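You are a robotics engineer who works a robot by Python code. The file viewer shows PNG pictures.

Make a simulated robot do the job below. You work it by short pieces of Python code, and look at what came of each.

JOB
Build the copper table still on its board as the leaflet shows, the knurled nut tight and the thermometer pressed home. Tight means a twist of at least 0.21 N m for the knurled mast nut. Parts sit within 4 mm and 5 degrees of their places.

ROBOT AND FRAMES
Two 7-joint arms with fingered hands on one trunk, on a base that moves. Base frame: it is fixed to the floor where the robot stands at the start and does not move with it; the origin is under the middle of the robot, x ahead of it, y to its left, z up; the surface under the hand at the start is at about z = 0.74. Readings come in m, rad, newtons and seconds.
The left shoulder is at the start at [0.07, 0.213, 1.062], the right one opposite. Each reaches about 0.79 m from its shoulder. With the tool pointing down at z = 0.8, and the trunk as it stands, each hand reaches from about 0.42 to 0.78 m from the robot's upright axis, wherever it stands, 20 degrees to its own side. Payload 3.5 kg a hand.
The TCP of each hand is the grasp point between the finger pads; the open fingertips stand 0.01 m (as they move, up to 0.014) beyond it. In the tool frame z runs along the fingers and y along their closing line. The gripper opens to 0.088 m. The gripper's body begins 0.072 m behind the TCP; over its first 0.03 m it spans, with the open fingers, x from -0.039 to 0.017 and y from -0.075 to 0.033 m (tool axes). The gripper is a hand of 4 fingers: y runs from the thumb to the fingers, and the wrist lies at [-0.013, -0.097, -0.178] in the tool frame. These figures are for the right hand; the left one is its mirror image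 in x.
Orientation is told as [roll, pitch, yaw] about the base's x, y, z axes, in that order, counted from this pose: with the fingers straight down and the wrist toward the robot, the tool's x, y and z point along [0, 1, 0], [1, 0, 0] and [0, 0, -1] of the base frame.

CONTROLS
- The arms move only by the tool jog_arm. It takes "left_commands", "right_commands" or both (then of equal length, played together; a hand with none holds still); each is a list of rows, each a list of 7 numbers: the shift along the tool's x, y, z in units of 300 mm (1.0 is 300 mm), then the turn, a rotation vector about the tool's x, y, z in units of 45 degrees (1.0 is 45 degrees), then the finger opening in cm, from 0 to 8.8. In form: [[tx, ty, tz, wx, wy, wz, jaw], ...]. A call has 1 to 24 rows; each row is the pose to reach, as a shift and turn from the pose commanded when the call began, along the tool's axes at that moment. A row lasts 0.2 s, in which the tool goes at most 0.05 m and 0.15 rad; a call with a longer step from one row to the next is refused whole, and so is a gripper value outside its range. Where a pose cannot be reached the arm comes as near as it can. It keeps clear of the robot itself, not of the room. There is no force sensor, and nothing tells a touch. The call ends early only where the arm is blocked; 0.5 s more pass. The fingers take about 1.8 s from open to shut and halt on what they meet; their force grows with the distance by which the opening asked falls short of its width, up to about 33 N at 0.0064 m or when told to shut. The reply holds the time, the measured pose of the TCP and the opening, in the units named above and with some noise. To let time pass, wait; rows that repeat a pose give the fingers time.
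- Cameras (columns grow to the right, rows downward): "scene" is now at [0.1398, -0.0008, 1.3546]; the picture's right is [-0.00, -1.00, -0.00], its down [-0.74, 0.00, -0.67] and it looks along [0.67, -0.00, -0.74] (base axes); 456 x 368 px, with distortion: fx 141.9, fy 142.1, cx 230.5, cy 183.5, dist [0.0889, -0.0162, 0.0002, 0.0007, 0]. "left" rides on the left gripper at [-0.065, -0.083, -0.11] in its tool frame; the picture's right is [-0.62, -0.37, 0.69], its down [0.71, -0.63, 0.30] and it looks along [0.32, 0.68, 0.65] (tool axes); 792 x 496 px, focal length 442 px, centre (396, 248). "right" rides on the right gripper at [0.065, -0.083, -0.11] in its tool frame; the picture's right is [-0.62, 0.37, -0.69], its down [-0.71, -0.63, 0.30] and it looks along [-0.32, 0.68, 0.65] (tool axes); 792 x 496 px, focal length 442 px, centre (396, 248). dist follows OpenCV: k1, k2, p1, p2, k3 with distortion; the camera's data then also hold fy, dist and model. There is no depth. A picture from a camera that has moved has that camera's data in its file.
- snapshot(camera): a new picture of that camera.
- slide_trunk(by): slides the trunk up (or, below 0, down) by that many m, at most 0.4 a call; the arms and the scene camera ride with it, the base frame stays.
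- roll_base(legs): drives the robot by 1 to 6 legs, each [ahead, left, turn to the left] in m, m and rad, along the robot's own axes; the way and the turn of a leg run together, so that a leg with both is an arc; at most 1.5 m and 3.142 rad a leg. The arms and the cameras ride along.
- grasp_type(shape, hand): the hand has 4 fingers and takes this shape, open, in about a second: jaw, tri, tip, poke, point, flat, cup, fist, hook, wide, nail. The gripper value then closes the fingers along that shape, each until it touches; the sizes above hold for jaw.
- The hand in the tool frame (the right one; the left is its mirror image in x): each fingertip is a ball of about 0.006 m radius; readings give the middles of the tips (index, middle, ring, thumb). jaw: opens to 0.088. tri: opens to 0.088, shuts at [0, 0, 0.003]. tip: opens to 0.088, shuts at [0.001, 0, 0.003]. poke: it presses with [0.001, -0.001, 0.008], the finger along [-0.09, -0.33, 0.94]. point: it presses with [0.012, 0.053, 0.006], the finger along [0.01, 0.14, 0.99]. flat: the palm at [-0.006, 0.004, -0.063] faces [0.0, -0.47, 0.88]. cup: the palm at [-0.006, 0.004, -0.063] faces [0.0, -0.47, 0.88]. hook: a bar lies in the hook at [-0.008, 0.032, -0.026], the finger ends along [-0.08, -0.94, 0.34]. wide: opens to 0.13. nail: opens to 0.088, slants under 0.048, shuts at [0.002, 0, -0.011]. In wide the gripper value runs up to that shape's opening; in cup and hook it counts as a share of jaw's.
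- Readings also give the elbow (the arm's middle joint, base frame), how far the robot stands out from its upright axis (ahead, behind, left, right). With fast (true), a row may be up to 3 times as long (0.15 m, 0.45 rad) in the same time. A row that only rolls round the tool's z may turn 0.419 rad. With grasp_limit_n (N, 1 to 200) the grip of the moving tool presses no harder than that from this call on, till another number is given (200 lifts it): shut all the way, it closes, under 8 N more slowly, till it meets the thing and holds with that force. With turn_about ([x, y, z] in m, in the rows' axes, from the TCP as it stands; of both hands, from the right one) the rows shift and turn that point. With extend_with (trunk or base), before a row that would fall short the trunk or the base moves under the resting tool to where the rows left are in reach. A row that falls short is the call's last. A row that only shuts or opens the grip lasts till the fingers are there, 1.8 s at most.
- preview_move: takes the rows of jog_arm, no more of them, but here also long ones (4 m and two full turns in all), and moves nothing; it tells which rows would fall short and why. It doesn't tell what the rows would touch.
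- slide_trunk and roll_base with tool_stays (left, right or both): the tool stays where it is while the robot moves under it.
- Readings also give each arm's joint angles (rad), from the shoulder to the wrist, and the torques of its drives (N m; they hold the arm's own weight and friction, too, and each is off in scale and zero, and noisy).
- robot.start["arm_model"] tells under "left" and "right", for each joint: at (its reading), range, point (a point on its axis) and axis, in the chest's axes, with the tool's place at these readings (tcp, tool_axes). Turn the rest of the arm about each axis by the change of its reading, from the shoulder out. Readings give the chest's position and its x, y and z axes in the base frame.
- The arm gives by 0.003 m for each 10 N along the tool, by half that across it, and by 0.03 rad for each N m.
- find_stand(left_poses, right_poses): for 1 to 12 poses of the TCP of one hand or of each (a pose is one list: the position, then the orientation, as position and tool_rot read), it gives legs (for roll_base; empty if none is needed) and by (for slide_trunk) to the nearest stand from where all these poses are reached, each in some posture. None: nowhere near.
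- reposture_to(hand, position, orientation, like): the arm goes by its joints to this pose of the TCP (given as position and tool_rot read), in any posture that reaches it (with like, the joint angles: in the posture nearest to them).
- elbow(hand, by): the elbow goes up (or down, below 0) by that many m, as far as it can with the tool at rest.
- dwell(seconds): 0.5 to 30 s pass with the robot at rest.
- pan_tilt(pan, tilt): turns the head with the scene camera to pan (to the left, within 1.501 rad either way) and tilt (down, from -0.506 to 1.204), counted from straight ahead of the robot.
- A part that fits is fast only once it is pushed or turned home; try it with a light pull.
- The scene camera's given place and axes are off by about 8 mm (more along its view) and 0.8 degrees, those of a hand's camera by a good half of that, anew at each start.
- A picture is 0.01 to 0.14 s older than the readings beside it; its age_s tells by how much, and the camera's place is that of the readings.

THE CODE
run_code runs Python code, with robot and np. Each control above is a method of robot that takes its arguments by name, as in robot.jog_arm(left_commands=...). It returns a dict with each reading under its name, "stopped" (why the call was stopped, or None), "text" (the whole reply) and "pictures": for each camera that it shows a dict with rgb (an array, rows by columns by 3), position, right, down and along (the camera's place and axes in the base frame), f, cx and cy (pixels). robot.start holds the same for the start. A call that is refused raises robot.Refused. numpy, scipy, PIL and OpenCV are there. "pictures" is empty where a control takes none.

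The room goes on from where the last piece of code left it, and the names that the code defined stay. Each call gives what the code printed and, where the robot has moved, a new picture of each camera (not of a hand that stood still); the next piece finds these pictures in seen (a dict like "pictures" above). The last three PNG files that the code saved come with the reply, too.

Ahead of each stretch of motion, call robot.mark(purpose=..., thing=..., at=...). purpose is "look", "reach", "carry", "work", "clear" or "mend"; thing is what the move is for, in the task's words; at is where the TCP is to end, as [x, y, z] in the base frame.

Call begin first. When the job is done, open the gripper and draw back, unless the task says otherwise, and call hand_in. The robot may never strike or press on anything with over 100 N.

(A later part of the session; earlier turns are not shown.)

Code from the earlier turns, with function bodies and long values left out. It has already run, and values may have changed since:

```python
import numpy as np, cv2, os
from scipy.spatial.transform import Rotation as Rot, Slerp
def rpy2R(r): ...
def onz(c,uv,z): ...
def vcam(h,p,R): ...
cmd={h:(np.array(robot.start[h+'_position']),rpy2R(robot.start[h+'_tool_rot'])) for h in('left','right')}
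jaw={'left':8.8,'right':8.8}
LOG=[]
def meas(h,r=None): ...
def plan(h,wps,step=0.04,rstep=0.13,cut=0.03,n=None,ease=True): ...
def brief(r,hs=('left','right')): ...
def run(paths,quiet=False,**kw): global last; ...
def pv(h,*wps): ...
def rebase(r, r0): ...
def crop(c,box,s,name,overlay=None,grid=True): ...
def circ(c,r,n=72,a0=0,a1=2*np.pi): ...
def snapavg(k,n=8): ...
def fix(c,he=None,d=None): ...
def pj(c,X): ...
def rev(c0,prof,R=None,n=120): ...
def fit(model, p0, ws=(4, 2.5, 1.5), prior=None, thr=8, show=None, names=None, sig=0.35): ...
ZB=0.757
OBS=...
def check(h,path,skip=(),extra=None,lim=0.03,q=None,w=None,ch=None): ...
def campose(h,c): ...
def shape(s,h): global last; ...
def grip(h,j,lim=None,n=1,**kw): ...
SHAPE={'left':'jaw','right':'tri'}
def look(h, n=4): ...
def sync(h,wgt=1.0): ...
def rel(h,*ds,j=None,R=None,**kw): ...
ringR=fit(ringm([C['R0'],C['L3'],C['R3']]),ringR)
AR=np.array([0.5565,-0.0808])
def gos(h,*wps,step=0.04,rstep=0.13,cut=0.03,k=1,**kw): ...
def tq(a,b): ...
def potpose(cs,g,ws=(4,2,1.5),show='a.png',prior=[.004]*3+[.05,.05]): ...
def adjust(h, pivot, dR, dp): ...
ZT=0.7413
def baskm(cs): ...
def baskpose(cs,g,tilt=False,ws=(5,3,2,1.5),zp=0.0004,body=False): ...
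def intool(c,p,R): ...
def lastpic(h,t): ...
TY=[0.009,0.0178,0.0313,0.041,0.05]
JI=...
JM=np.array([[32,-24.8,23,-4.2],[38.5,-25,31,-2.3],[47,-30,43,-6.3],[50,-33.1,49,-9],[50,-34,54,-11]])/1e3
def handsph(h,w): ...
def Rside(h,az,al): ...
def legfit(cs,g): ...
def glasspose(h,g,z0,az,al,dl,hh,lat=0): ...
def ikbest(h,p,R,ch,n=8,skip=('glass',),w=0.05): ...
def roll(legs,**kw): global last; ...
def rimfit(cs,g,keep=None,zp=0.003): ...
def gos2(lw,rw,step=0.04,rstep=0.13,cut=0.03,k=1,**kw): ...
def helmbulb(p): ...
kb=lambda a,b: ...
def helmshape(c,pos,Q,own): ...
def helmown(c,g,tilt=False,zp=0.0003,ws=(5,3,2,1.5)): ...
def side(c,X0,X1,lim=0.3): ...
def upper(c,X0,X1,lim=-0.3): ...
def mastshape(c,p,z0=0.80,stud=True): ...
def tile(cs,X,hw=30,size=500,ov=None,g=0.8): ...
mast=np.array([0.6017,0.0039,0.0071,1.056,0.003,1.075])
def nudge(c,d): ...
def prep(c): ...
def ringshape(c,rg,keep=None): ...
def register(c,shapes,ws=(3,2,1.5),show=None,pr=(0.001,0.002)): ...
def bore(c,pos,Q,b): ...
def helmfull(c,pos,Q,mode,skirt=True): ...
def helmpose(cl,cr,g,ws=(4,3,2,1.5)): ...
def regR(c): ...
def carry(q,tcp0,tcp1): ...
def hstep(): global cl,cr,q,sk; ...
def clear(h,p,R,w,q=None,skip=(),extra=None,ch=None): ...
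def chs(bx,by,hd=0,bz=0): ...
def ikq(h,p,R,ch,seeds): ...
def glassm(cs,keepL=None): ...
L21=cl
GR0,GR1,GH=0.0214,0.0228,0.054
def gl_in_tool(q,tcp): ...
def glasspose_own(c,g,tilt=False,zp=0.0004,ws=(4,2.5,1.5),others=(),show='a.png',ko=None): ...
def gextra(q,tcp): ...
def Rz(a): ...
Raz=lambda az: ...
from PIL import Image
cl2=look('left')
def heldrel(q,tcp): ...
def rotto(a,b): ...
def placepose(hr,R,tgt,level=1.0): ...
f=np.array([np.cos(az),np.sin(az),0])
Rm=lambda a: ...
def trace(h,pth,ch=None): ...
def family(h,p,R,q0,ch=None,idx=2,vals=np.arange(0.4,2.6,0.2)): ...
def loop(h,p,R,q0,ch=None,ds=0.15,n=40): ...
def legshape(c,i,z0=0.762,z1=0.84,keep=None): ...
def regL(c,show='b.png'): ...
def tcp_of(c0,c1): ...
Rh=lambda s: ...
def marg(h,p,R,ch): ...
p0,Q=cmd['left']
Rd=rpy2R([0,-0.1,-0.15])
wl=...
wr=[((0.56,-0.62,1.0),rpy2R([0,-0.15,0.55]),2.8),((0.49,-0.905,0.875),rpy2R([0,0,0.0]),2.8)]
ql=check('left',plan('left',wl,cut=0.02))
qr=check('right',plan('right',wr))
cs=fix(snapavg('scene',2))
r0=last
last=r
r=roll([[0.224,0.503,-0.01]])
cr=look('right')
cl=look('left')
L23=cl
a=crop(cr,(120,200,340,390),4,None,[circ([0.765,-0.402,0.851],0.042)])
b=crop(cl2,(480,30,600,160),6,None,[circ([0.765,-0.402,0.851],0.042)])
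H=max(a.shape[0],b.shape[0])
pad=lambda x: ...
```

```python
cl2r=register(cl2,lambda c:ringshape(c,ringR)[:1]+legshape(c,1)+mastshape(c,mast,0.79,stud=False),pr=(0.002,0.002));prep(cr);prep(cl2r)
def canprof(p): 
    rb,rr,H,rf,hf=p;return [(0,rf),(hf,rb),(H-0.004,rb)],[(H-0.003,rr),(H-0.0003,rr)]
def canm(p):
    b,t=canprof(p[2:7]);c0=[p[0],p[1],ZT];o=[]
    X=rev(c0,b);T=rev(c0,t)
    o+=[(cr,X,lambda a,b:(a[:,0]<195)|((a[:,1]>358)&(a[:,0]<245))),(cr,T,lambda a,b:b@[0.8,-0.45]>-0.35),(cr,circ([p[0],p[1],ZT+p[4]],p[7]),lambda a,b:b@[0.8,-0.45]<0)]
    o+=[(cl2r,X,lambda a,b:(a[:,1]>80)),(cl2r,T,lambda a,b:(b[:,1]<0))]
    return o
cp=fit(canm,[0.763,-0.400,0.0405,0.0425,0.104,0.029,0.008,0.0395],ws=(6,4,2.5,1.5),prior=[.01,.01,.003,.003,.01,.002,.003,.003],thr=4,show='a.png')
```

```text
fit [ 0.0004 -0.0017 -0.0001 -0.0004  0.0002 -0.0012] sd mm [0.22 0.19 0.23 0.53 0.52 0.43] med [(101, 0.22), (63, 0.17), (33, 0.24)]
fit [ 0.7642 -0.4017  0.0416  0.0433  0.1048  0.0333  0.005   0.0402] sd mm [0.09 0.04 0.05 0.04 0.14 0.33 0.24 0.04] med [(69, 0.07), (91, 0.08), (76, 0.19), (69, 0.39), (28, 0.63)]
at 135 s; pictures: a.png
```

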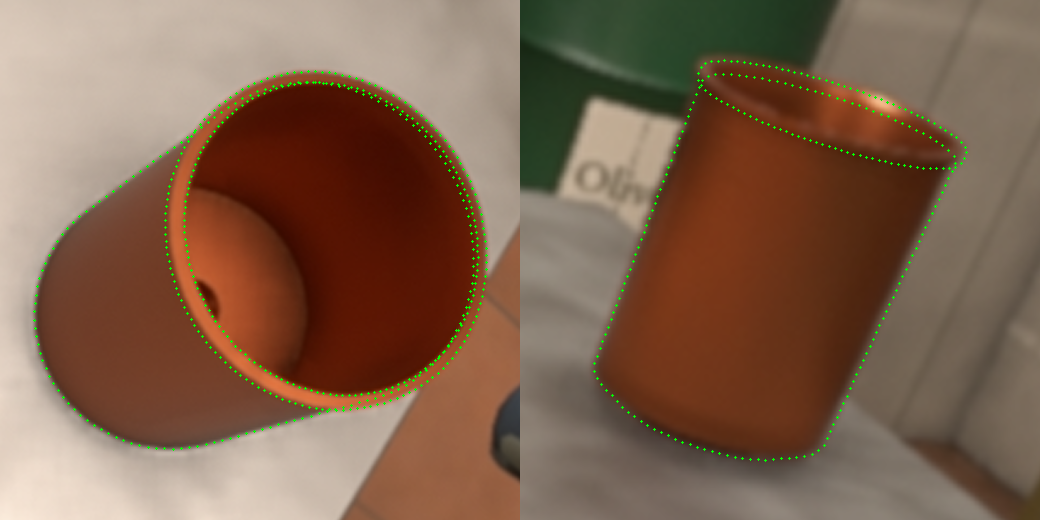

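```python
print(TY);print(JI);print(JM)
CANP=cp.copy();OBS['can']=(cp[0],cp[1],0,0.0433,ZT,ZT+0.105)
robot.mark(purpose='reach',thing='cooler can',at=[0.764,-0.402,0.838])
shape('wide','right');SHAPE['right']='wide'
cr=look('right');Image.fromarray(cr['rgb']).save('a.png')
```

```text
[0.009, 0.0178, 0.0313, 0.041, 0.05]
[[ 0.0216 -0.0279  0.0145 -0.008 ]
 [ 0.029  -0.0273  0.0235 -0.0066]
 [ 0.0375 -0.0306  0.0362 -0.0094]
 [ 0.0393 -0.0318  0.0418 -0.0106]
 [ 0.038  -0.0315  0.045  -0.013 ]]
[[ 0.032  -0.0248  0.023  -0.0042]
 [ 0.0385 -0.025   0.031  -0.0023]
 [ 0.047  -0.03    0.043  -0.0063]
 [ 0.05   -0.0331  0.049  -0.009 ]
 [ 0.05   -0.034   0.054  -0.011 ]]
wide 0.1285 [[0.0051, 0.0691, -0.0111], [-0.0099, 0.0694, -0.0102], [-0.0255, 0.0638, -0.0102], [-0.0009, -0.0696, -0.0123]] None
at 136 s; pictures: scene, right, a.png
```

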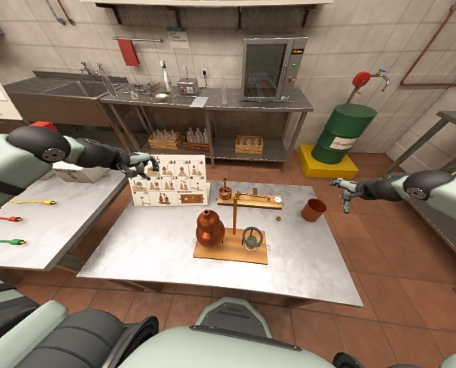

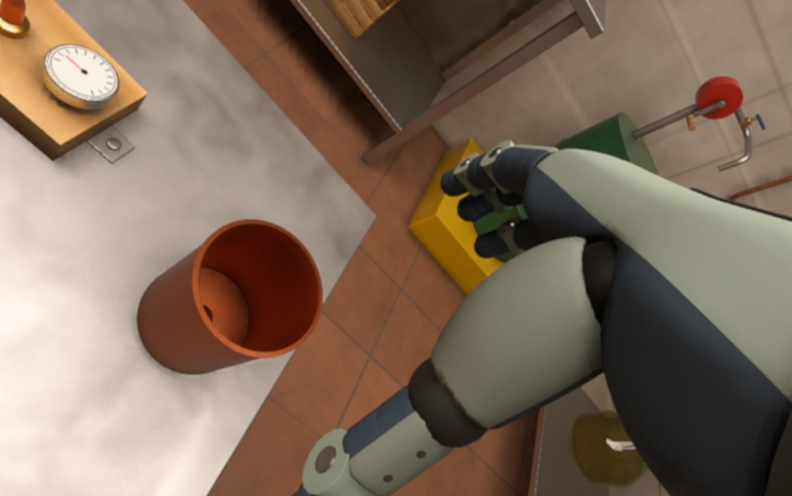

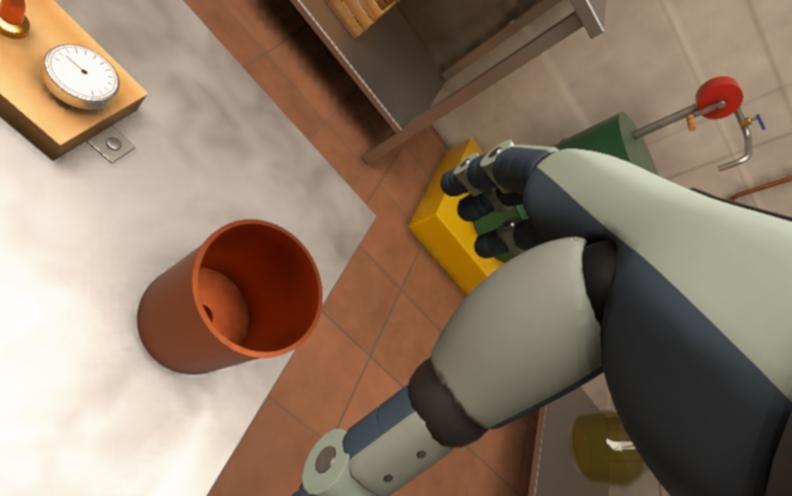

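```python
yw=0.0;Rc=rpy2R([0,0,yw]);pc=np.array([cp[0],cp[1],0.8395])+Rc@[0.0045,0,0]
sync('right',0.7)
r=gos('right',(pc+[-0.005,0,0.06],Rc,11.5),(pc+[0,0,0.006],Rc,10.8),step=0.035)
print(r['right_fingertips'])
cr=look('right');sync('right',0);R24=cr;prep(cr)
crop(cr,(100,100,600,496),2,'a.png',[rev([cp[0],cp[1],ZT],[(0.005,0.0416),(0.1045,0.0433)])]);
```

```text
sync right [-0.2  1.4  1.5] [-4.5  0.1  1.5]
t 138.1 stopped None
right [0.7641, -0.3964, 0.845] [-0.006, -0.004, 0.002] w 0.1075 err mm [-0.1  0.8 -0.5] q [1.854, 0.778, 0.623, 1.335, 0.346, 0.04, -0.902] tq [15.48, -2.45, 3.93, -2.59, -0.76, 0.27, 0.06]
[[0.0046, 0.058, -0.0041], [-0.009, 0.0597, -0.003], [-0.0233, 0.0602, -0.0055], [0.0013, -0.0611, -0.0034]]
sync right [0.7 0.8 0.3] [-5.3 -4.5  1.8]
at 138 s; pictures: scene, right, a.png
```

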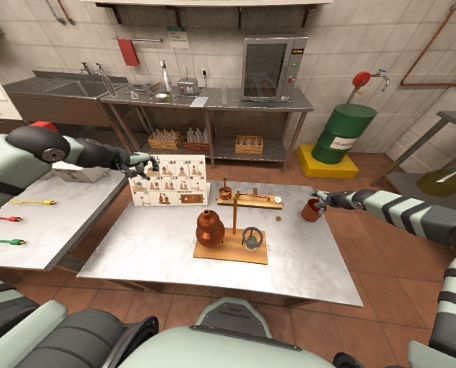

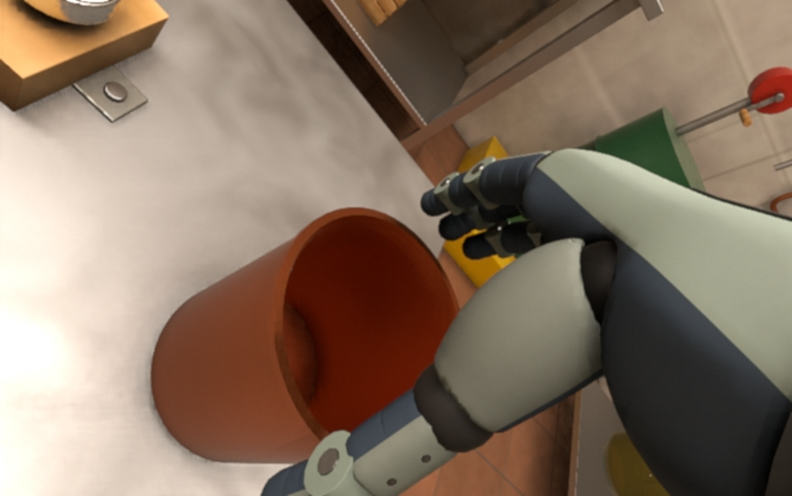

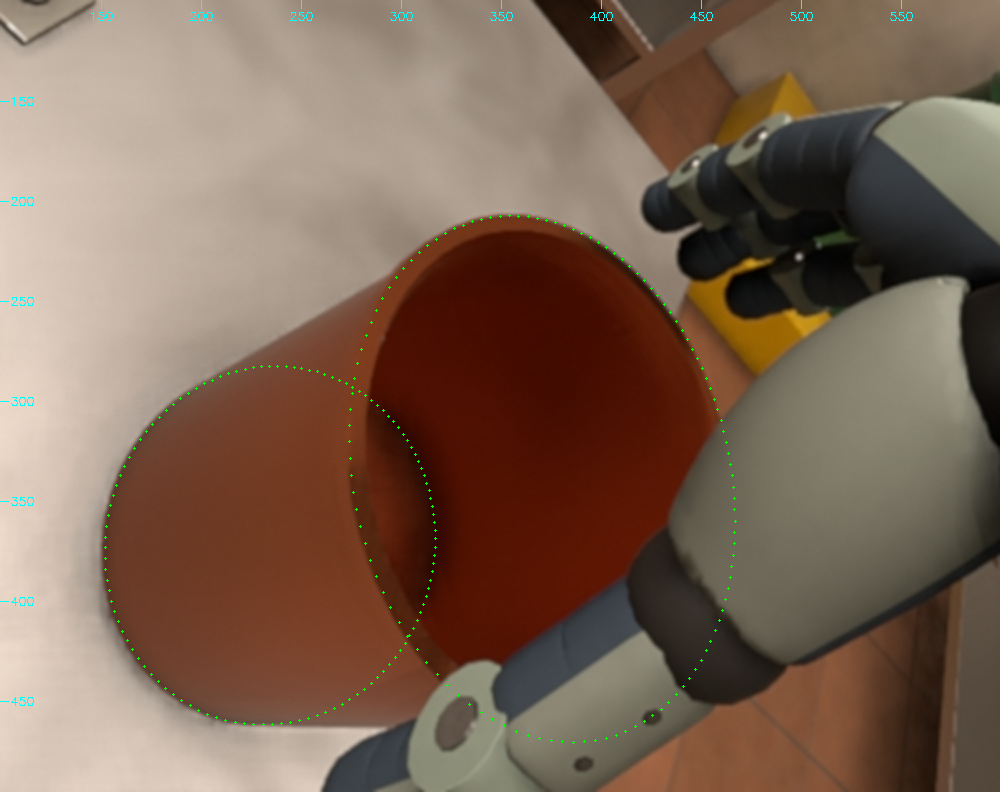

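```python
r=rel('right',(-0.0003,-0.0004,-0.005),(-0.0005,-0.0006,-0.0085),j=10.2)
r=grip('right',6.0,lim=10)
def canpose(c,g,tilt=True,zp=0.003,others=(),show='a.png',ws=(5,3,1.5),kb=None):
    def m(p):
        Q=tq(p[3],p[4]);b,t=canprof(CANP[2:7]);X=rev(p[:3],b,Q);T=rev(p[:3],t,Q)
        o=[(c,X,kb or (lambda a,b:(a[:,0]<262)&(a[:,1]<470))),(c,T,lambda a,b:(b[:,1]<-0.3)&(a[:,0]<395)&(b[:,0]>-0.7)),(c,rev(p[:3],[(CANP[4],0.0400)],Q),lambda a,b:(b[:,0]<-0.5)&(a[:,1]<400))]
        return o+[(d,np.vstack([X,T]),k) for d,k in others]
    return fit(m,g,ws=ws,prior=[.004,.004,zp]+[.1 if tilt else 1e-4]*2,thr=4,show=show)
cr=look('right');prep(cr);cq=canpose(cr,np.r_[cp[0],cp[1],ZT,0,0]);ctcp=cr['tcp'];print(heldrel(cq,ctcp))
```

```text
t 139.0 stopped None
right [0.7657, -0.3986, 0.838] [-0.006, -0.004, 0.002] w 0.1007 err mm [ 2.  -0.8  1. ] q [1.827, 0.773, 0.623, 1.316, 0.326, 0.04, -0.902] tq [16.25, -1.58, 3.9, -2.99, -0.95, 0.34, 0.04]
t 140.6 stopped None
right [0.7634, -0.3981, 0.8379] [-0.006, 0.005, 0.001] w 0.0735 err mm [-0.3 -0.3  0.9] q [1.831, 0.771, 0.621, 1.312, 0.333, 0.031, -0.901] tq [15.45, -2.83, 4.02, -3.24, -1.08, 0.31, 0.11]
[[0.0053, 0.0415, 0.0032], [-0.0086, 0.0429, 0.0028], [-0.0229, 0.0389, -0.0005], [0.001, -0.051, 0.0015]]
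fit [ 0.7607 -0.4014  0.7422 -0.0028 -0.0007] sd mm [0.04 0.04 0.09 0.43 0.48] med [(54, 0.09), (19, 0.31), (38, 0.12)]
(array([-0.0029, -0.0028,  0.0967]), array([-0.0023, -0.0049, -1.    ]))
at 141 s; pictures: scene, right, a.png
```

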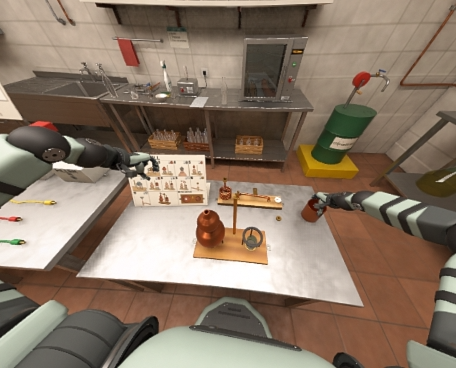

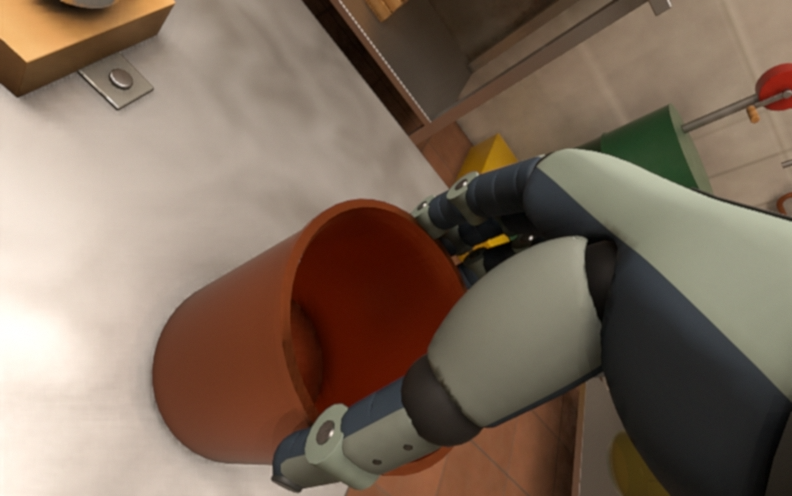

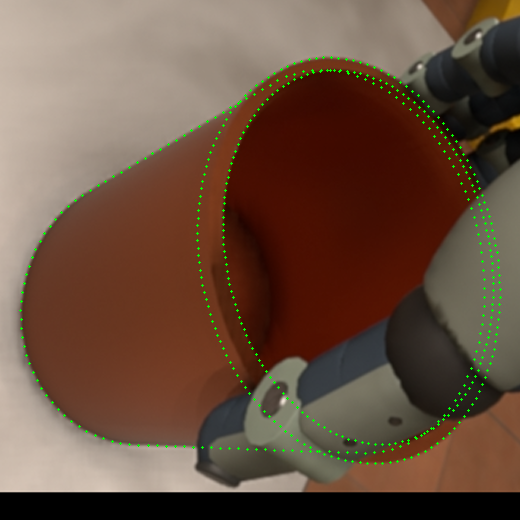

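```python
robot.mark(purpose='carry',thing='cooler can',at=[0.5565,-0.0808,0.942])
r=rel('right',(0,0,0.004),(0,0,0.012),(-0.002,0.002,0.022))
cr=look('right');prep(cr);cq2=canpose(cr,carry(cq,ctcp,cr['tcp']));print(heldrel(cq2,cr['tcp']),r['right_fingertips'])
```

```text
t 141.7 stopped None
right [0.7629, -0.3974, 0.8581] [-0.005, -0.003, 0.002] w 0.0833 err mm [ 1.2 -1.6 -0.9] q [1.902, 0.803, 0.637, 1.375, 0.394, 0.044, -0.911] tq [16.62, -3.26, 5.16, -3.58, -1.34, 0.26, 0.09]
fit [ 0.7621 -0.3991  0.762   0.0057 -0.0229] sd mm [0.04 0.03 0.08 0.38 0.45] med [(54, 0.09), (19, 0.29), (40, 0.15)]
(array([-0.0022, -0.001 ,  0.0971]), array([-0.0099, -0.0192, -0.9998])) [[0.0048, 0.0434, 0.0023], [-0.0089, 0.0444, 0.0035], [-0.0229, 0.0405, 0.0001], [0.0004, -0.0502, 0.001]]
at 142 s; pictures: scene, right, a.png
```

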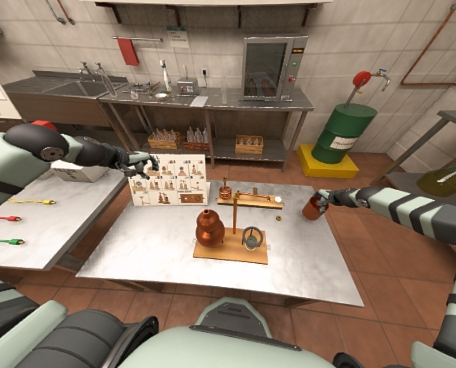

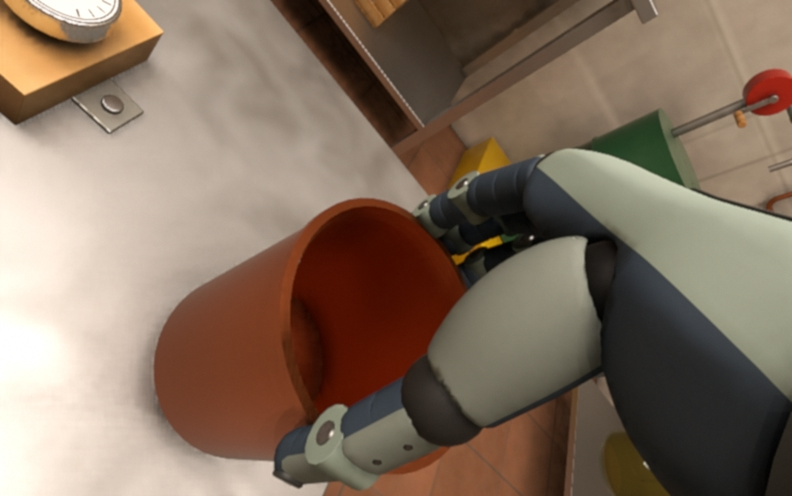

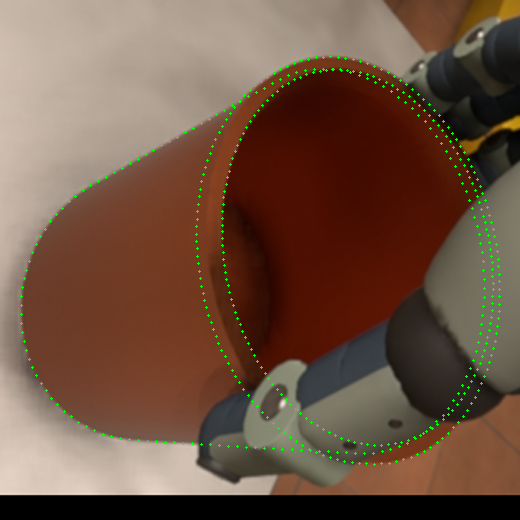

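```python
hrc=heldrel(cq2,cr['tcp']);cq=cq2;ctcp=cr['tcp']
ce=np.array([[*(hrc[0]+hrc[1]*z+0.03*np.array([np.cos(a),np.sin(a),0])),0.0125] for z in(0.012,0.05,0.09) for a in np.arange(0,6.28,0.5)])
OBS.pop('can')
for yw in(0.2,0.35,0.5):
    pT,RT=placepose(hrc,rpy2R([0,0,yw]),[*AR,0.845])
    wps=[((0.745,-0.37,0.915),rpy2R([0,0,0.05])),((0.62,-0.17,0.975),rpy2R([0,0,yw*0.8])),(pT+[0,0,0.02],RT)]
    check('right',plan('right',wps)+[(pT,RT,10.2)],w=0.1,extra=ce,lim=0.04)
    pv('right',*wps,(pT,RT))
```

```text
rows 13 ik err 0.0 limit margin 0.21 q end [2.25 0.18 0.97 2.3  0.96 0.38 0.23] [('ringR', -5, 'held', 12), ('legR3', 0, 'held', 12), ('legR2', 1, 'held', 12), ('legR1', 1, 'held', 12), ('glass', 33, 'held', 12), ('table', 37, 'held', 0)]
every row is in reach
right fingertips at the last pose, as now bent (base frame): [[0.599, -0.064, 0.938], [0.603, -0.078, 0.938], [0.602, -0.092, 0.941], [0.509, -0.087, 0.942]]
rows 13 ik err 0.0 limit margin 0.19 q end [ 2.23  0.27  0.95  2.31  0.86  0.41 -0.01] [('ringR', -5, 'held', 12), ('legR1', 0, 'held', 12), ('legR2', 0, 'held', 12), ('legR3', 2, 'held', 12), ('glass', 33, 'held', 12), ('table', 37, 'held', 0)]
every row is in reach
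right fingertips at the last pose, as now bent (base frame): [[0.596, -0.058, 0.938], [0.602, -0.071, 0.938], [0.603, -0.085, 0.941], [0.51, -0.094, 0.942]]
rows 13 ik err 0.0 limit margin 0.2 q end [ 2.22  0.36  0.93  2.31  0.75  0.4  -0.27] [('ringR', -5, 'held', 12), ('legR1', 0, 'held', 12), ('legR3', 0, 'held', 12), ('legR2', 1, 'held', 12), ('glass', 33, 'held', 12), ('mast', 36, 'index', 11), ('table', 37, 'held', 0)]
every row is in reach
right fingertips at the last pose, as now bent (base frame): [[0.592, -0.052, 0.938], [0.6, -0.064, 0.938], [0.603, -0.078, 0.941], [0.513, -0.1, 0.942]]
at 142 s; pictures: scene
```

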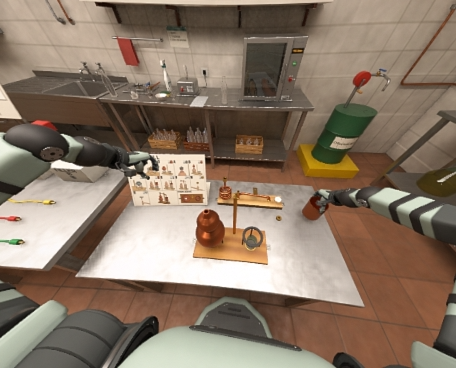

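```python
yw=0.3;pT,RT=placepose(hrc,rpy2R([0,0,yw]),[*AR,0.845])
wps=[((0.745,-0.37,0.915),rpy2R([0,0,0.05])),((0.62,-0.17,0.975),rpy2R([0,0,yw*0.8])),(pT+[0,0,0.02],RT)]
sync('right',0.7)
r=gos('right',*wps)
cr=look('right');prep(cr);sync('right',0);R25=cr;print(r['right_fingertips'])
cq2=canpose(cr,carry(cq,ctcp,cr['tcp']));print(heldrel(cq2,cr['tcp']))
crop(cr,(0,100,400,496),2.5,'b.png',[circ(ringR[:3],ringR[4]),circ([*AR,ZB],GR0),circ([*AR,ZB+GH],GR1)]);
```

```text
sync right [ 0.9 -0.7  0.1] [-4.2 -3.7  1. ]
t 144.8 stopped None
right [0.5582, -0.0761, 0.9621] [-0.007, 0.025, 0.302] w 0.0841 err mm [-0.1  0.9  0.1] q [2.285, 0.262, 0.983, 2.321, 0.902, 0.344, 0.079] tq [12.44, 0.93, 3.81, -3.24, -0.13, 0.58, 0.03]
sync right [-1.   1.1  0.5] [2.2 8.3 1.4]
[[0.005, 0.0413, 0.0034], [-0.0095, 0.0433, 0.0038], [-0.0221, 0.0392, 0.0012], [0.0008, -0.0517, 0.0002]]
fit [ 0.5525 -0.0791  0.8651  0.0084  0.0218] sd mm [0.04 0.04 0.13 0.43 0.61] med [(54, 0.17), (20, 0.34), (44, 0.15)]
(array([-0.0011, -0.0029,  0.0975]), array([-0.0198, -0.0081, -0.9998]))
at 145 s; pictures: scene, right, a.png, b.png
```

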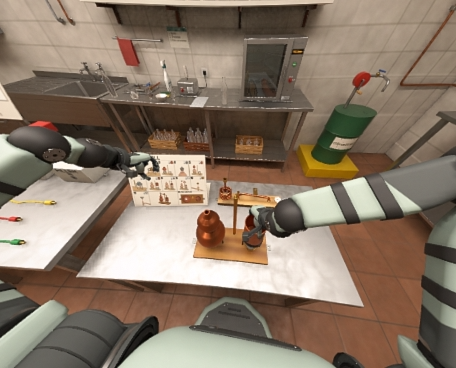

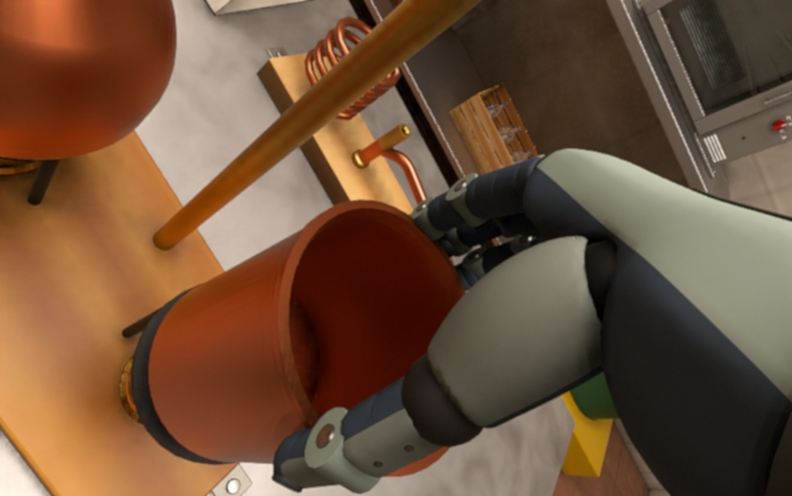

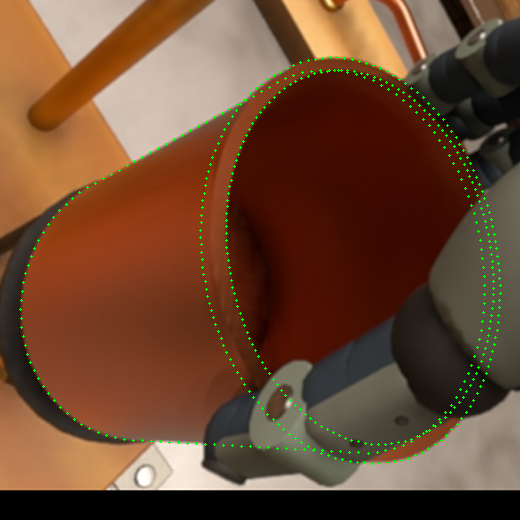

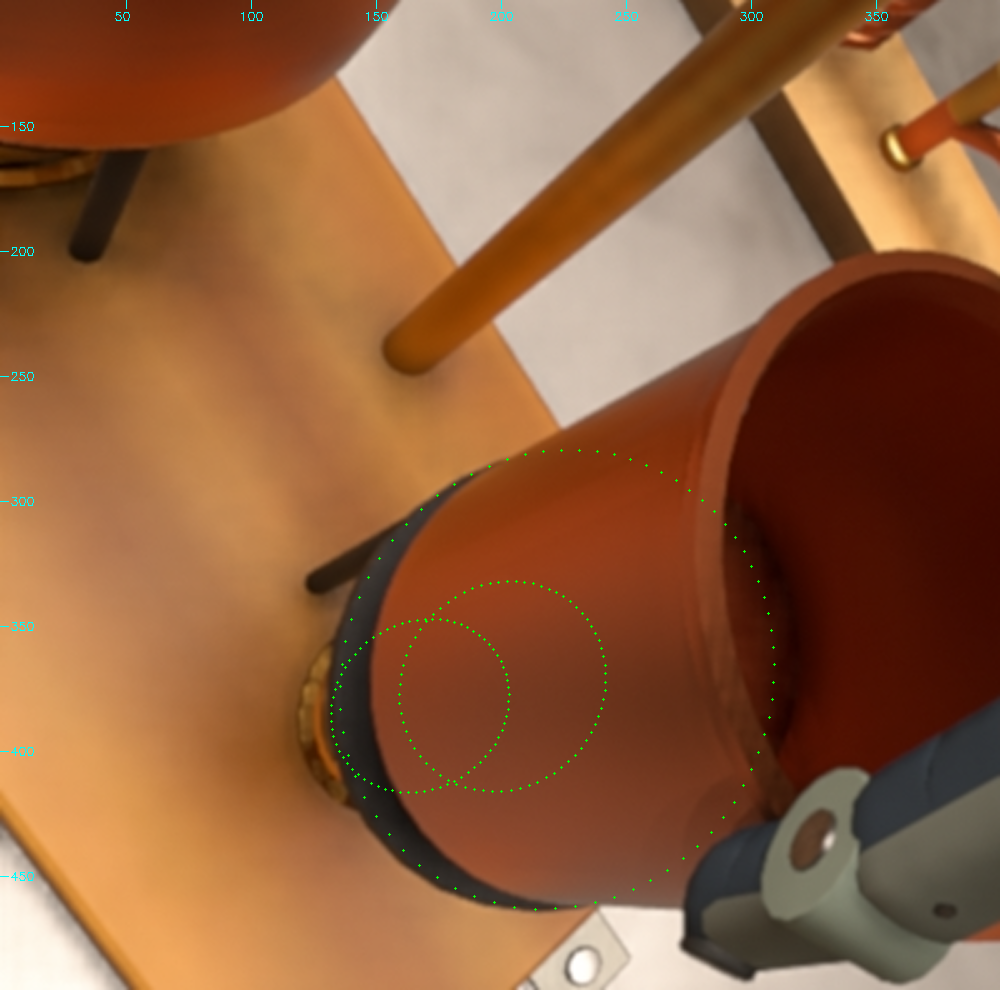

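```python
def regC(c,show=None):
    return register(c,lambda c:ringshape(c,ringR,lambda a,b:(a[:,0]<175)|((a[:,1]>455)&(a[:,0]<205)))[:1]+mastshape(c,mast,0.765,stud=False),show=show,pr=(0.002,0.003))
crr=regC(cr,'b.png');prep(crr);cq2=canpose(crr,cq2,show=None)
def correct(h,c,cq_,tgt,level=1.0):
    ax=tq(*cq_[3:5])@[0,0,1];dR=Rot.from_rotvec(level*Rot.from_matrix(rotto(ax,np.array([0,0,1.]))).as_rotvec()).as_matrix()
    pm=c['tcp'][0];p0,Q=cmd[h];piv=np.array(cq_[:3]);return p0+(dR@(pm-piv)+piv-pm)+(np.array(tgt)-piv),dR@Q
p1,R1=correct('right',cr,cq2,[*AR,0.8515])
p0=cmd['right'][0];print((p1-p0)*1e3)
r=run({'right':[(np.r_[(p0+0.7*(p1-p0))[:2],p0[2]-0.004],R1,jaw['right']),(p1+[0,0,0.004],R1,jaw['right']),(p1,R1,jaw['right'])]})
cq=cq2;ctcp=cr['tcp'];cr=look('right');crr=regC(cr);prep(crr);sync('right',0)
cq2=canpose(crr,carry(cq,ctcp,cr['tcp']));print((cq2[:2]-AR)*1e3)
```

```text
fit [ 0.0009 -0.0005 -0.0004 -0.0001  0.0014 -0.0015] sd mm [0.2  0.21 0.29 0.79 0.74 0.59] med [(57, 0.18), (91, 0.26)]
fit [ 0.5532 -0.0792  0.8664  0.0079  0.0199] sd mm [0.04 0.04 0.13 0.44 0.64] med [(54, 0.18), (20, 0.31), (43, 0.15)]
[  1.3954  -0.8181 -14.8983]
t 145.8 stopped None
right [0.5578, -0.0775, 0.946] [-0.02, 0.005, 0.301] w 0.0841 err mm [-1.9  0.3 -1.1] q [2.248, 0.229, 0.953, 2.328, 0.906, 0.424, 0.099] tq [13.5, 1.38, 3.8, -2.44, 0.09, 0.64, 0.08]
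fit [ 0.0014 -0.0004  0.0005  0.0011 -0.0006  0.0009] sd mm [0.27 0.22 0.34 0.81 0.74 0.66] med [(39, 0.48), (73, 0.25)]
sync right [-2.2  0.7 -0.2] [2.6 4.1 1.2]
fit [ 0.556  -0.0798  0.8503  0.0142 -0.0007] sd mm [0.04 0.04 0.09 0.42 0.48] med [(56, 0.17), (19, 0.27), (43, 0.1)]
[-0.4885  0.9581]
at 146 s; pictures: scene, right, b.png, a.png
```

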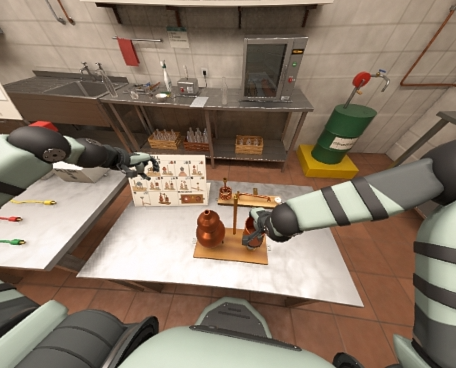

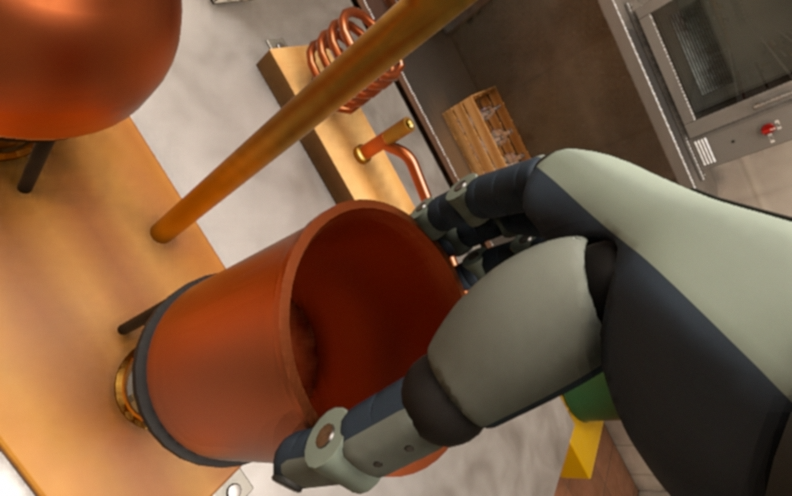

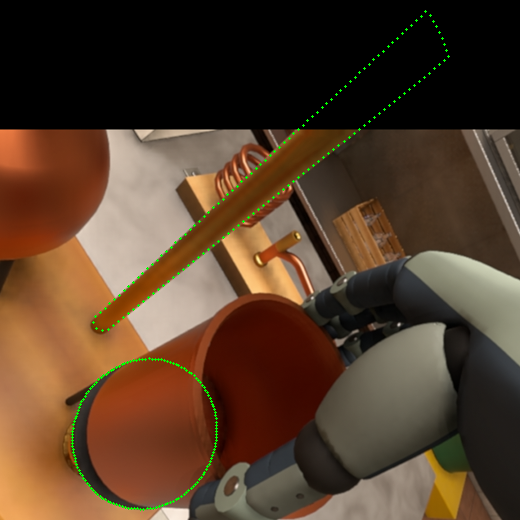

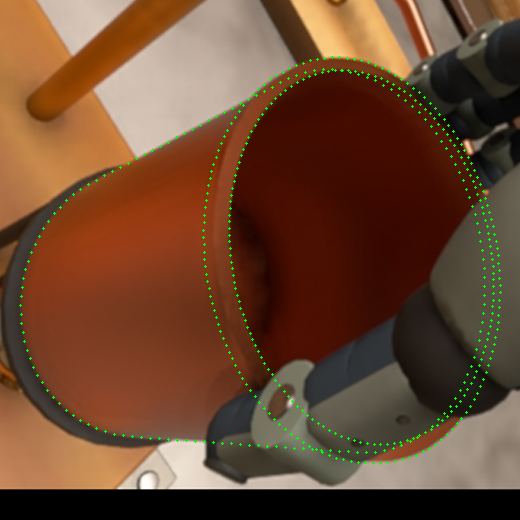

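```python
r=rel('right',(0.0003,-0.0007,-0.003),(0.0004,-0.0007,-0.0065))
cq=cq2;ctcp=cr['tcp'];cr=look('right');crr=regC(cr);prep(crr);sync('right',0)
cq2=canpose(crr,carry(cq,ctcp,cr['tcp']));print((cq2[:2]-AR)*1e3,heldrel(cq2,tcp_of(cr,crr)))
```

```text
t 146.6 stopped None
right [0.558, -0.0775, 0.9434] [-0.02, 0.005, 0.301] w 0.0841 err mm [-2.1  1.   2.8] q [2.224, 0.237, 0.956, 2.321, 0.915, 0.438, 0.084] tq [12.6, 0.84, 2.95, -2.61, 0.41, 0.43, 0.07]
fit [ 0.0002 -0.0007  0.0002  0.0002  0.0014 -0.0022] sd mm [0.19 0.2  0.28 0.8  0.75 0.59] med [(55, 0.2), (69, 0.33)]
sync right [-1.3  0.4  2.7] [2.4 3.2 2.5]
fit [ 0.5568 -0.0818  0.8468 -0.0014 -0.0011] sd mm [0.04 0.04 0.13 0.47 0.64] med [(55, 0.14), (19, 0.29), (44, 0.12)]
[ 0.2928 -0.9605] (array([-0.0009, -0.0033,  0.097 ]), array([-0.0208, -0.0051, -0.9998]))
at 147 s; pictures: scene, right, a.png
```

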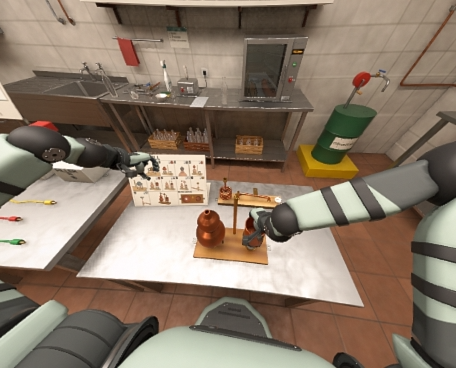

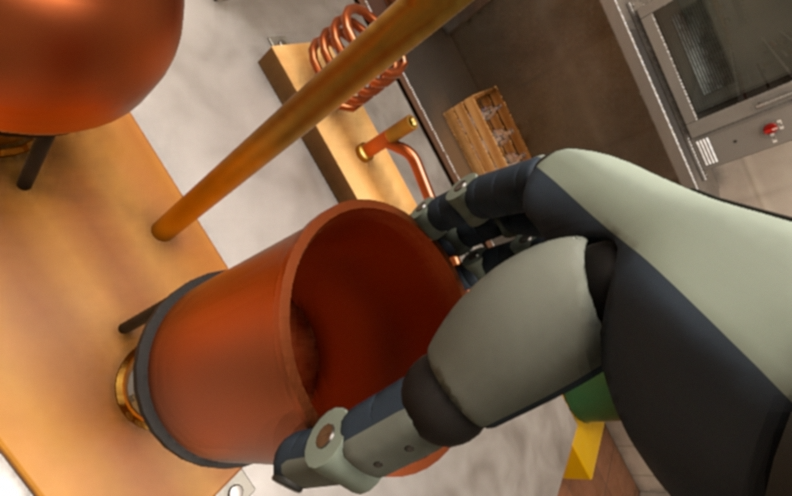

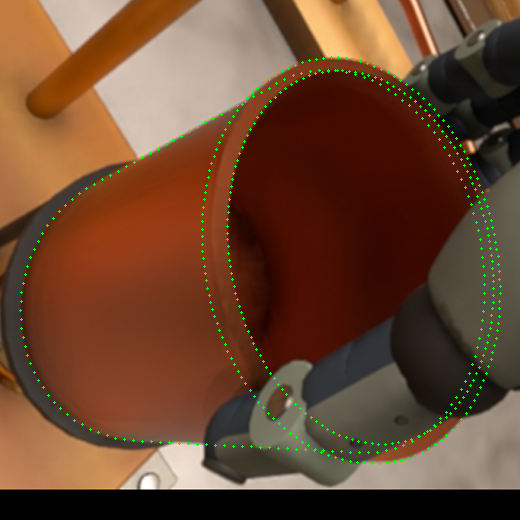

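```python
CANQ=cq2.copy();OBS['can']=(AR[0],AR[1],0,0.0433,0.85,0.952)
def calibd(k,c,r):
    if 'tcp' in c: return c
    p,R=campose(k,c);p2,R2_=meas(k,r);p=0.6*p+0.4*p2;R=Rot.from_matrix([R,R2_]).mean(weights=[.6,.4]).as_matrix()
    o=vcam(k,p,R);o.update(rgb=c['rgb'],hand=k,tcp=(p,R),raw=c,r=r);return fix(o)
VW=[]
for i,(k,c,r) in enumerate(LOG):
    if k=='scene': continue
    try: d=calibd(k,c,r)
    except Exception as e: continue
    X=np.array([[0.811,0.078,0.935],[0.811,0.078,0.77]]);u=pj(d,X);z=(X-d['position'])@d['along']
    if (z>0).all() and (u[:,0]>0).all() and (u[:,0]<792).all() and (u[:,1]>0).all() and (u[:,1]<496).all():
        if not VW or np.linalg.norm(VW[-1][1]['position']-d['position'])>0.01: VW.append((i,d));print(i,k,r['t'],d['position'].round(2),u.round(0).ravel(),z.round(2))
        elif 'hand' in c: VW[-1]=(i,d)
def upv(c,X,hw=0.06,hh=0.12,size=300):
    # rectified upright view about point X
    X=np.array(X);d=X-c['position'];d/=np.linalg.norm(d);r=np.cross(d,[0,0,1.]);r/=np.linalg.norm(r);u=np.cross(r,d)
    W=size;H=int(size*hh/hw);a,b=np.meshgrid(np.linspace(-hw,hw,W),np.linspace(hh,-hh,H));P=X+a[...,None]*r+b[...,None]*u
    uv=pj(c,P.reshape(-1,3)).reshape(H,W,2).astype(np.float32);return cv2.remap(c['rgb'],uv[...,0],uv[...,1],cv2.INTER_CUBIC)
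T=[]
for i,d in VW:
    t=upv(d,[0.811,0.078,0.85],0.055,0.11,200);cv2.putText(t,str(i),(5,20),0,0.6,(0,255,0),2);T.append(t)
while len(T)%8: T.append(T[0]*0)
Image.fromarray(np.vstack([np.hstack(T[i:i+8]) for i in range(0,len(T),8)])).save('a.png')
```

```text
8 right 8.9 [ 0.51 -0.26  1.12] [467. 161. 361. 222.] [0.47 0.57]
13 left 9.4 [0.48 0.4  1.06] [329. 244. 441. 312.] [0.48 0.54]
17 right 12.6 [ 0.62 -0.12  0.91] [744. 134. 455. 233.] [0.22 0.31]
18 left 12.6 [0.48 0.4  1.06] [329. 244. 441. 313.] [0.48 0.54]
30 right 19.0 [ 0.62 -0.12  0.91] [750. 122. 455. 226.] [0.21 0.3 ]
31 left 19.0 [0.48 0.4  1.06] [329. 244. 441. 313.] [0.48 0.54]
35 right 24.0 [ 0.63 -0.12  0.92] [788. 102. 482. 225.] [0.2 0.3]
36 left 24.0 [0.48 0.4  1.06] [329. 244. 441. 313.] [0.48 0.54]
37 right 27.9 [0.45 0.11 0.99] [689. 233. 490. 290.] [0.31 0.41]
38 left 27.9 [0.47 0.4  1.06] [329. 244. 441. 313.] [0.48 0.54]
43 right 33.1 [0.44 0.11 0.96] [732. 219. 515. 281.] [0.29 0.4 ]
44 left 33.1 [0.47 0.4  1.06] [329. 244. 441. 313.] [0.48 0.54]
50 right 45.8 [0.44 0.11 1.06] [594. 258. 438. 304.] [0.35 0.46]
51 left 45.8 [0.48 0.4  1.06] [330. 244. 441. 312.] [0.48 0.54]
52 right 47.0 [0.44 0.11 1.04] [610. 255. 445. 301.] [0.35 0.45]
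53 left 47.0 [0.48 0.4  1.06] [329. 244. 441. 312.] [0.48 0.54]
54 right 47.9 [0.44 0.11 1.04] [614. 254. 448. 300.] [0.34 0.45]
55 left 47.9 [0.48 0.4  1.06] [330. 244. 441. 313.] [0.48 0.54]
56 right 48.6 [0.44 0.11 1.04] [614. 254. 447. 300.] [0.34 0.45]
57 left 48.6 [0.48 0.4  1.06] [330. 244. 441. 313.] [0.48 0.54]
58 right 50.9 [0.44 0.11 1.08] [567. 267. 420. 308.] [0.37 0.47]
59 left 50.9 [0.48 0.4  1.06] [330. 244. 442. 313.] [0.48 0.54]
61 left 56.5 [0.53 0.4  1.06] [360. 215. 476. 292.] [0.44 0.51]
66 left 63.3 [0.45 0.4  1.06] [315. 257. 425. 322.] [0.49 0.56]
67 right 67.8 [0.44 0.11 1.1 ] [540. 278. 406. 317.] [0.39 0.5 ]
68 left 67.8 [0.45 0.4  1.06] [316. 257. 426. 322.] [0.49 0.56]
69 right 68.7 [0.44 0.11 1.1 ] [547. 277. 410. 317.] [0.38 0.49]
70 left 68.7 [0.45 0.4  1.06] [315. 257. 426. 322.] [0.49 0.56]
71 right 70.3 [0.44 0.11 1.07] [582. 265. 431. 309.] [0.36 0.47]
72 left 70.3 [0.45 0.4  1.06] [315. 257. 426. 322.] [0.49 0.56]
73 right 73.5 [0.44 0.11 1.1 ] [539. 279. 405. 318.] [0.39 0.49]
74 left 73.5 [0.45 0.4  1.06] [315. 258. 426. 323.] [0.49 0.56]
77 right 78.1 [ 0.46 -0.29  1.12] [413. 250. 317. 310.] [0.54 0.6 ]
81 left 85.8 [0.44 0.09 1.16] [314. 242. 425. 285.] [0.42 0.53]
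82 right 85.8 [ 0.46 -0.29  1.12] [415. 250. 318. 310.] [0.54 0.6 ]
83 left 86.7 [0.44 0.1  1.15] [320. 237. 433. 283.] [0.42 0.53]
84 right 86.7 [ 0.46 -0.29  1.12] [415. 250. 318. 310.] [0.54 0.6 ]
85 left 87.6 [0.44 0.1  1.14] [315. 237. 430. 284.] [0.42 0.52]
86 right 87.6 [ 0.46 -0.29  1.12] [415. 250. 318. 310.] [0.54 0.6 ]
87 left 88.6 [0.44 0.1  1.13] [307. 234. 425. 282.] [0.41 0.52]
88 right 88.6 [ 0.46 -0.29  1.12] [415. 250. 318. 310.] [0.54 0.6 ]
89 left 89.3 [0.44 0.1  1.13] [304. 233. 422. 281.] [0.41 0.51]
90 right 89.3 [ 0.46 -0.29  1.12] [414. 250. 318. 310.] [0.54 0.6 ]
91 left 90.3 [0.44 0.1  1.13] [304. 233. 422. 281.] [0.41 0.51]
92 right 90.3 [ 0.46 -0.29  1.12] [415. 250. 318. 310.] [0.54 0.6 ]
104 right 121.4 [ 0.44 -0.49  1.12] [404. 166. 328. 221.] [0.69 0.75]
111 left 129.9 [ 0.33 -0.21  1.09] [194. 291. 310. 328.] [0.53 0.62]
at 147 s; pictures: none, as the robot has not moved
```

View a.png

```text
The path a.png is not an absolute path, it should start with `/`. Maybe you meant /a.png?
```

```python
import os;print(os.getcwd())
VD=dict(VW)
sel=[VD[17],VD[37],VD[18],VD[81],calibd(*LOG[[i for i,(k,c,r) in enumerate(LOG) if k=='left' and abs(r['t']-100.9)<0.2][0]]),L21]
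T=[upv(d,[0.811,0.078,0.85],0.045,0.105,320) for d in sel]
Image.fromarray(np.hstack(T)).save('b.png')
```

```text
/workdir/runs/start0
Traceback (most recent call last):
  File "code134", line 3, in <module>
    sel=[VD[17],VD[37],VD[18],VD[81],calibd(*LOG[[i for i,(k,c,r) in enumerate(LOG) if k=='left' and abs(r['t']-100.9)<0.2][0]]),L21]
                       ~~^^^^
KeyError: 18
at 147 s; pictures: none, as the robot has not moved
```

```python
gv=lambda i:calibd(*LOG[i])
i100=[i for i,(k,c,r) in enumerate(LOG) if k=='left' and abs(r['t']-100.9)<0.2][0]
sel=[gv(17),gv(37),gv(18),gv(81),gv(i100),L21]
T=[upv(d,[0.811,0.078,0.85],0.045,0.105,290) for d in sel]
Image.fromarray(np.hstack(T)).save('b.png')
```

```text
Traceback (most recent call last):
  File "code135", line 2, in <module>
    i100=[i for i,(k,c,r) in enumerate(LOG) if k=='left' and abs(r['t']-100.9)<0.2][0]
                                                                 ~^^^^^
KeyError: 't'
at 147 s; pictures: none, as the robot has not moved
```

```python
def li(k0,t): return [i for i,(k,c,r) in enumerate(LOG) if k==k0 and abs(r.get('t',-9)-t)<0.2]
print(li('left',100.9),li('right',118),li('right',117.7),li('left',121.4))
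sel=[gv(17),gv(37),gv(18),gv(81),gv(li('left',100.9)[0]),L21]
T=[upv(d,[0.811,0.078,0.85],0.045,0.105,290) for d in sel]
Image.fromarray(np.hstack(T)).save('b.png')
```

```text
[] [] [] [103]
Traceback (most recent call last):
  File "code136", line 3, in <module>
    sel=[gv(17),gv(37),gv(18),gv(81),gv(li('left',100.9)[0]),L21]
                                        ~~~~~~~~~~~~~~~~^^^
IndexError: list index out of range
at 147 s; pictures: none, as the robot has not moved
```

```python
sel=[gv(17),gv(37),gv(18),gv(81),gv(103),L21]
T=[upv(d,[0.811,0.078,0.85],0.045,0.105,290) for d in sel]
Image.fromarray(np.hstack(T)).save('b.png')
print([d['position'].round(2) for d in sel])
# leaflet: steps 8, 9 and the view from above
t=crop(L23,(440,170,720,480),3.5,'c.png',grid=False)
```

```text
[array([ 0.62, -0.12,  0.91]), array([0.45, 0.11, 0.99]), array([0.48, 0.4 , 1.06]), array([0.44, 0.09, 1.16]), array([ 0.43, -0.17,  0.91]), array([0.65, 0.23, 0.91])]
at 147 s; pictures: b.png, c.png
```

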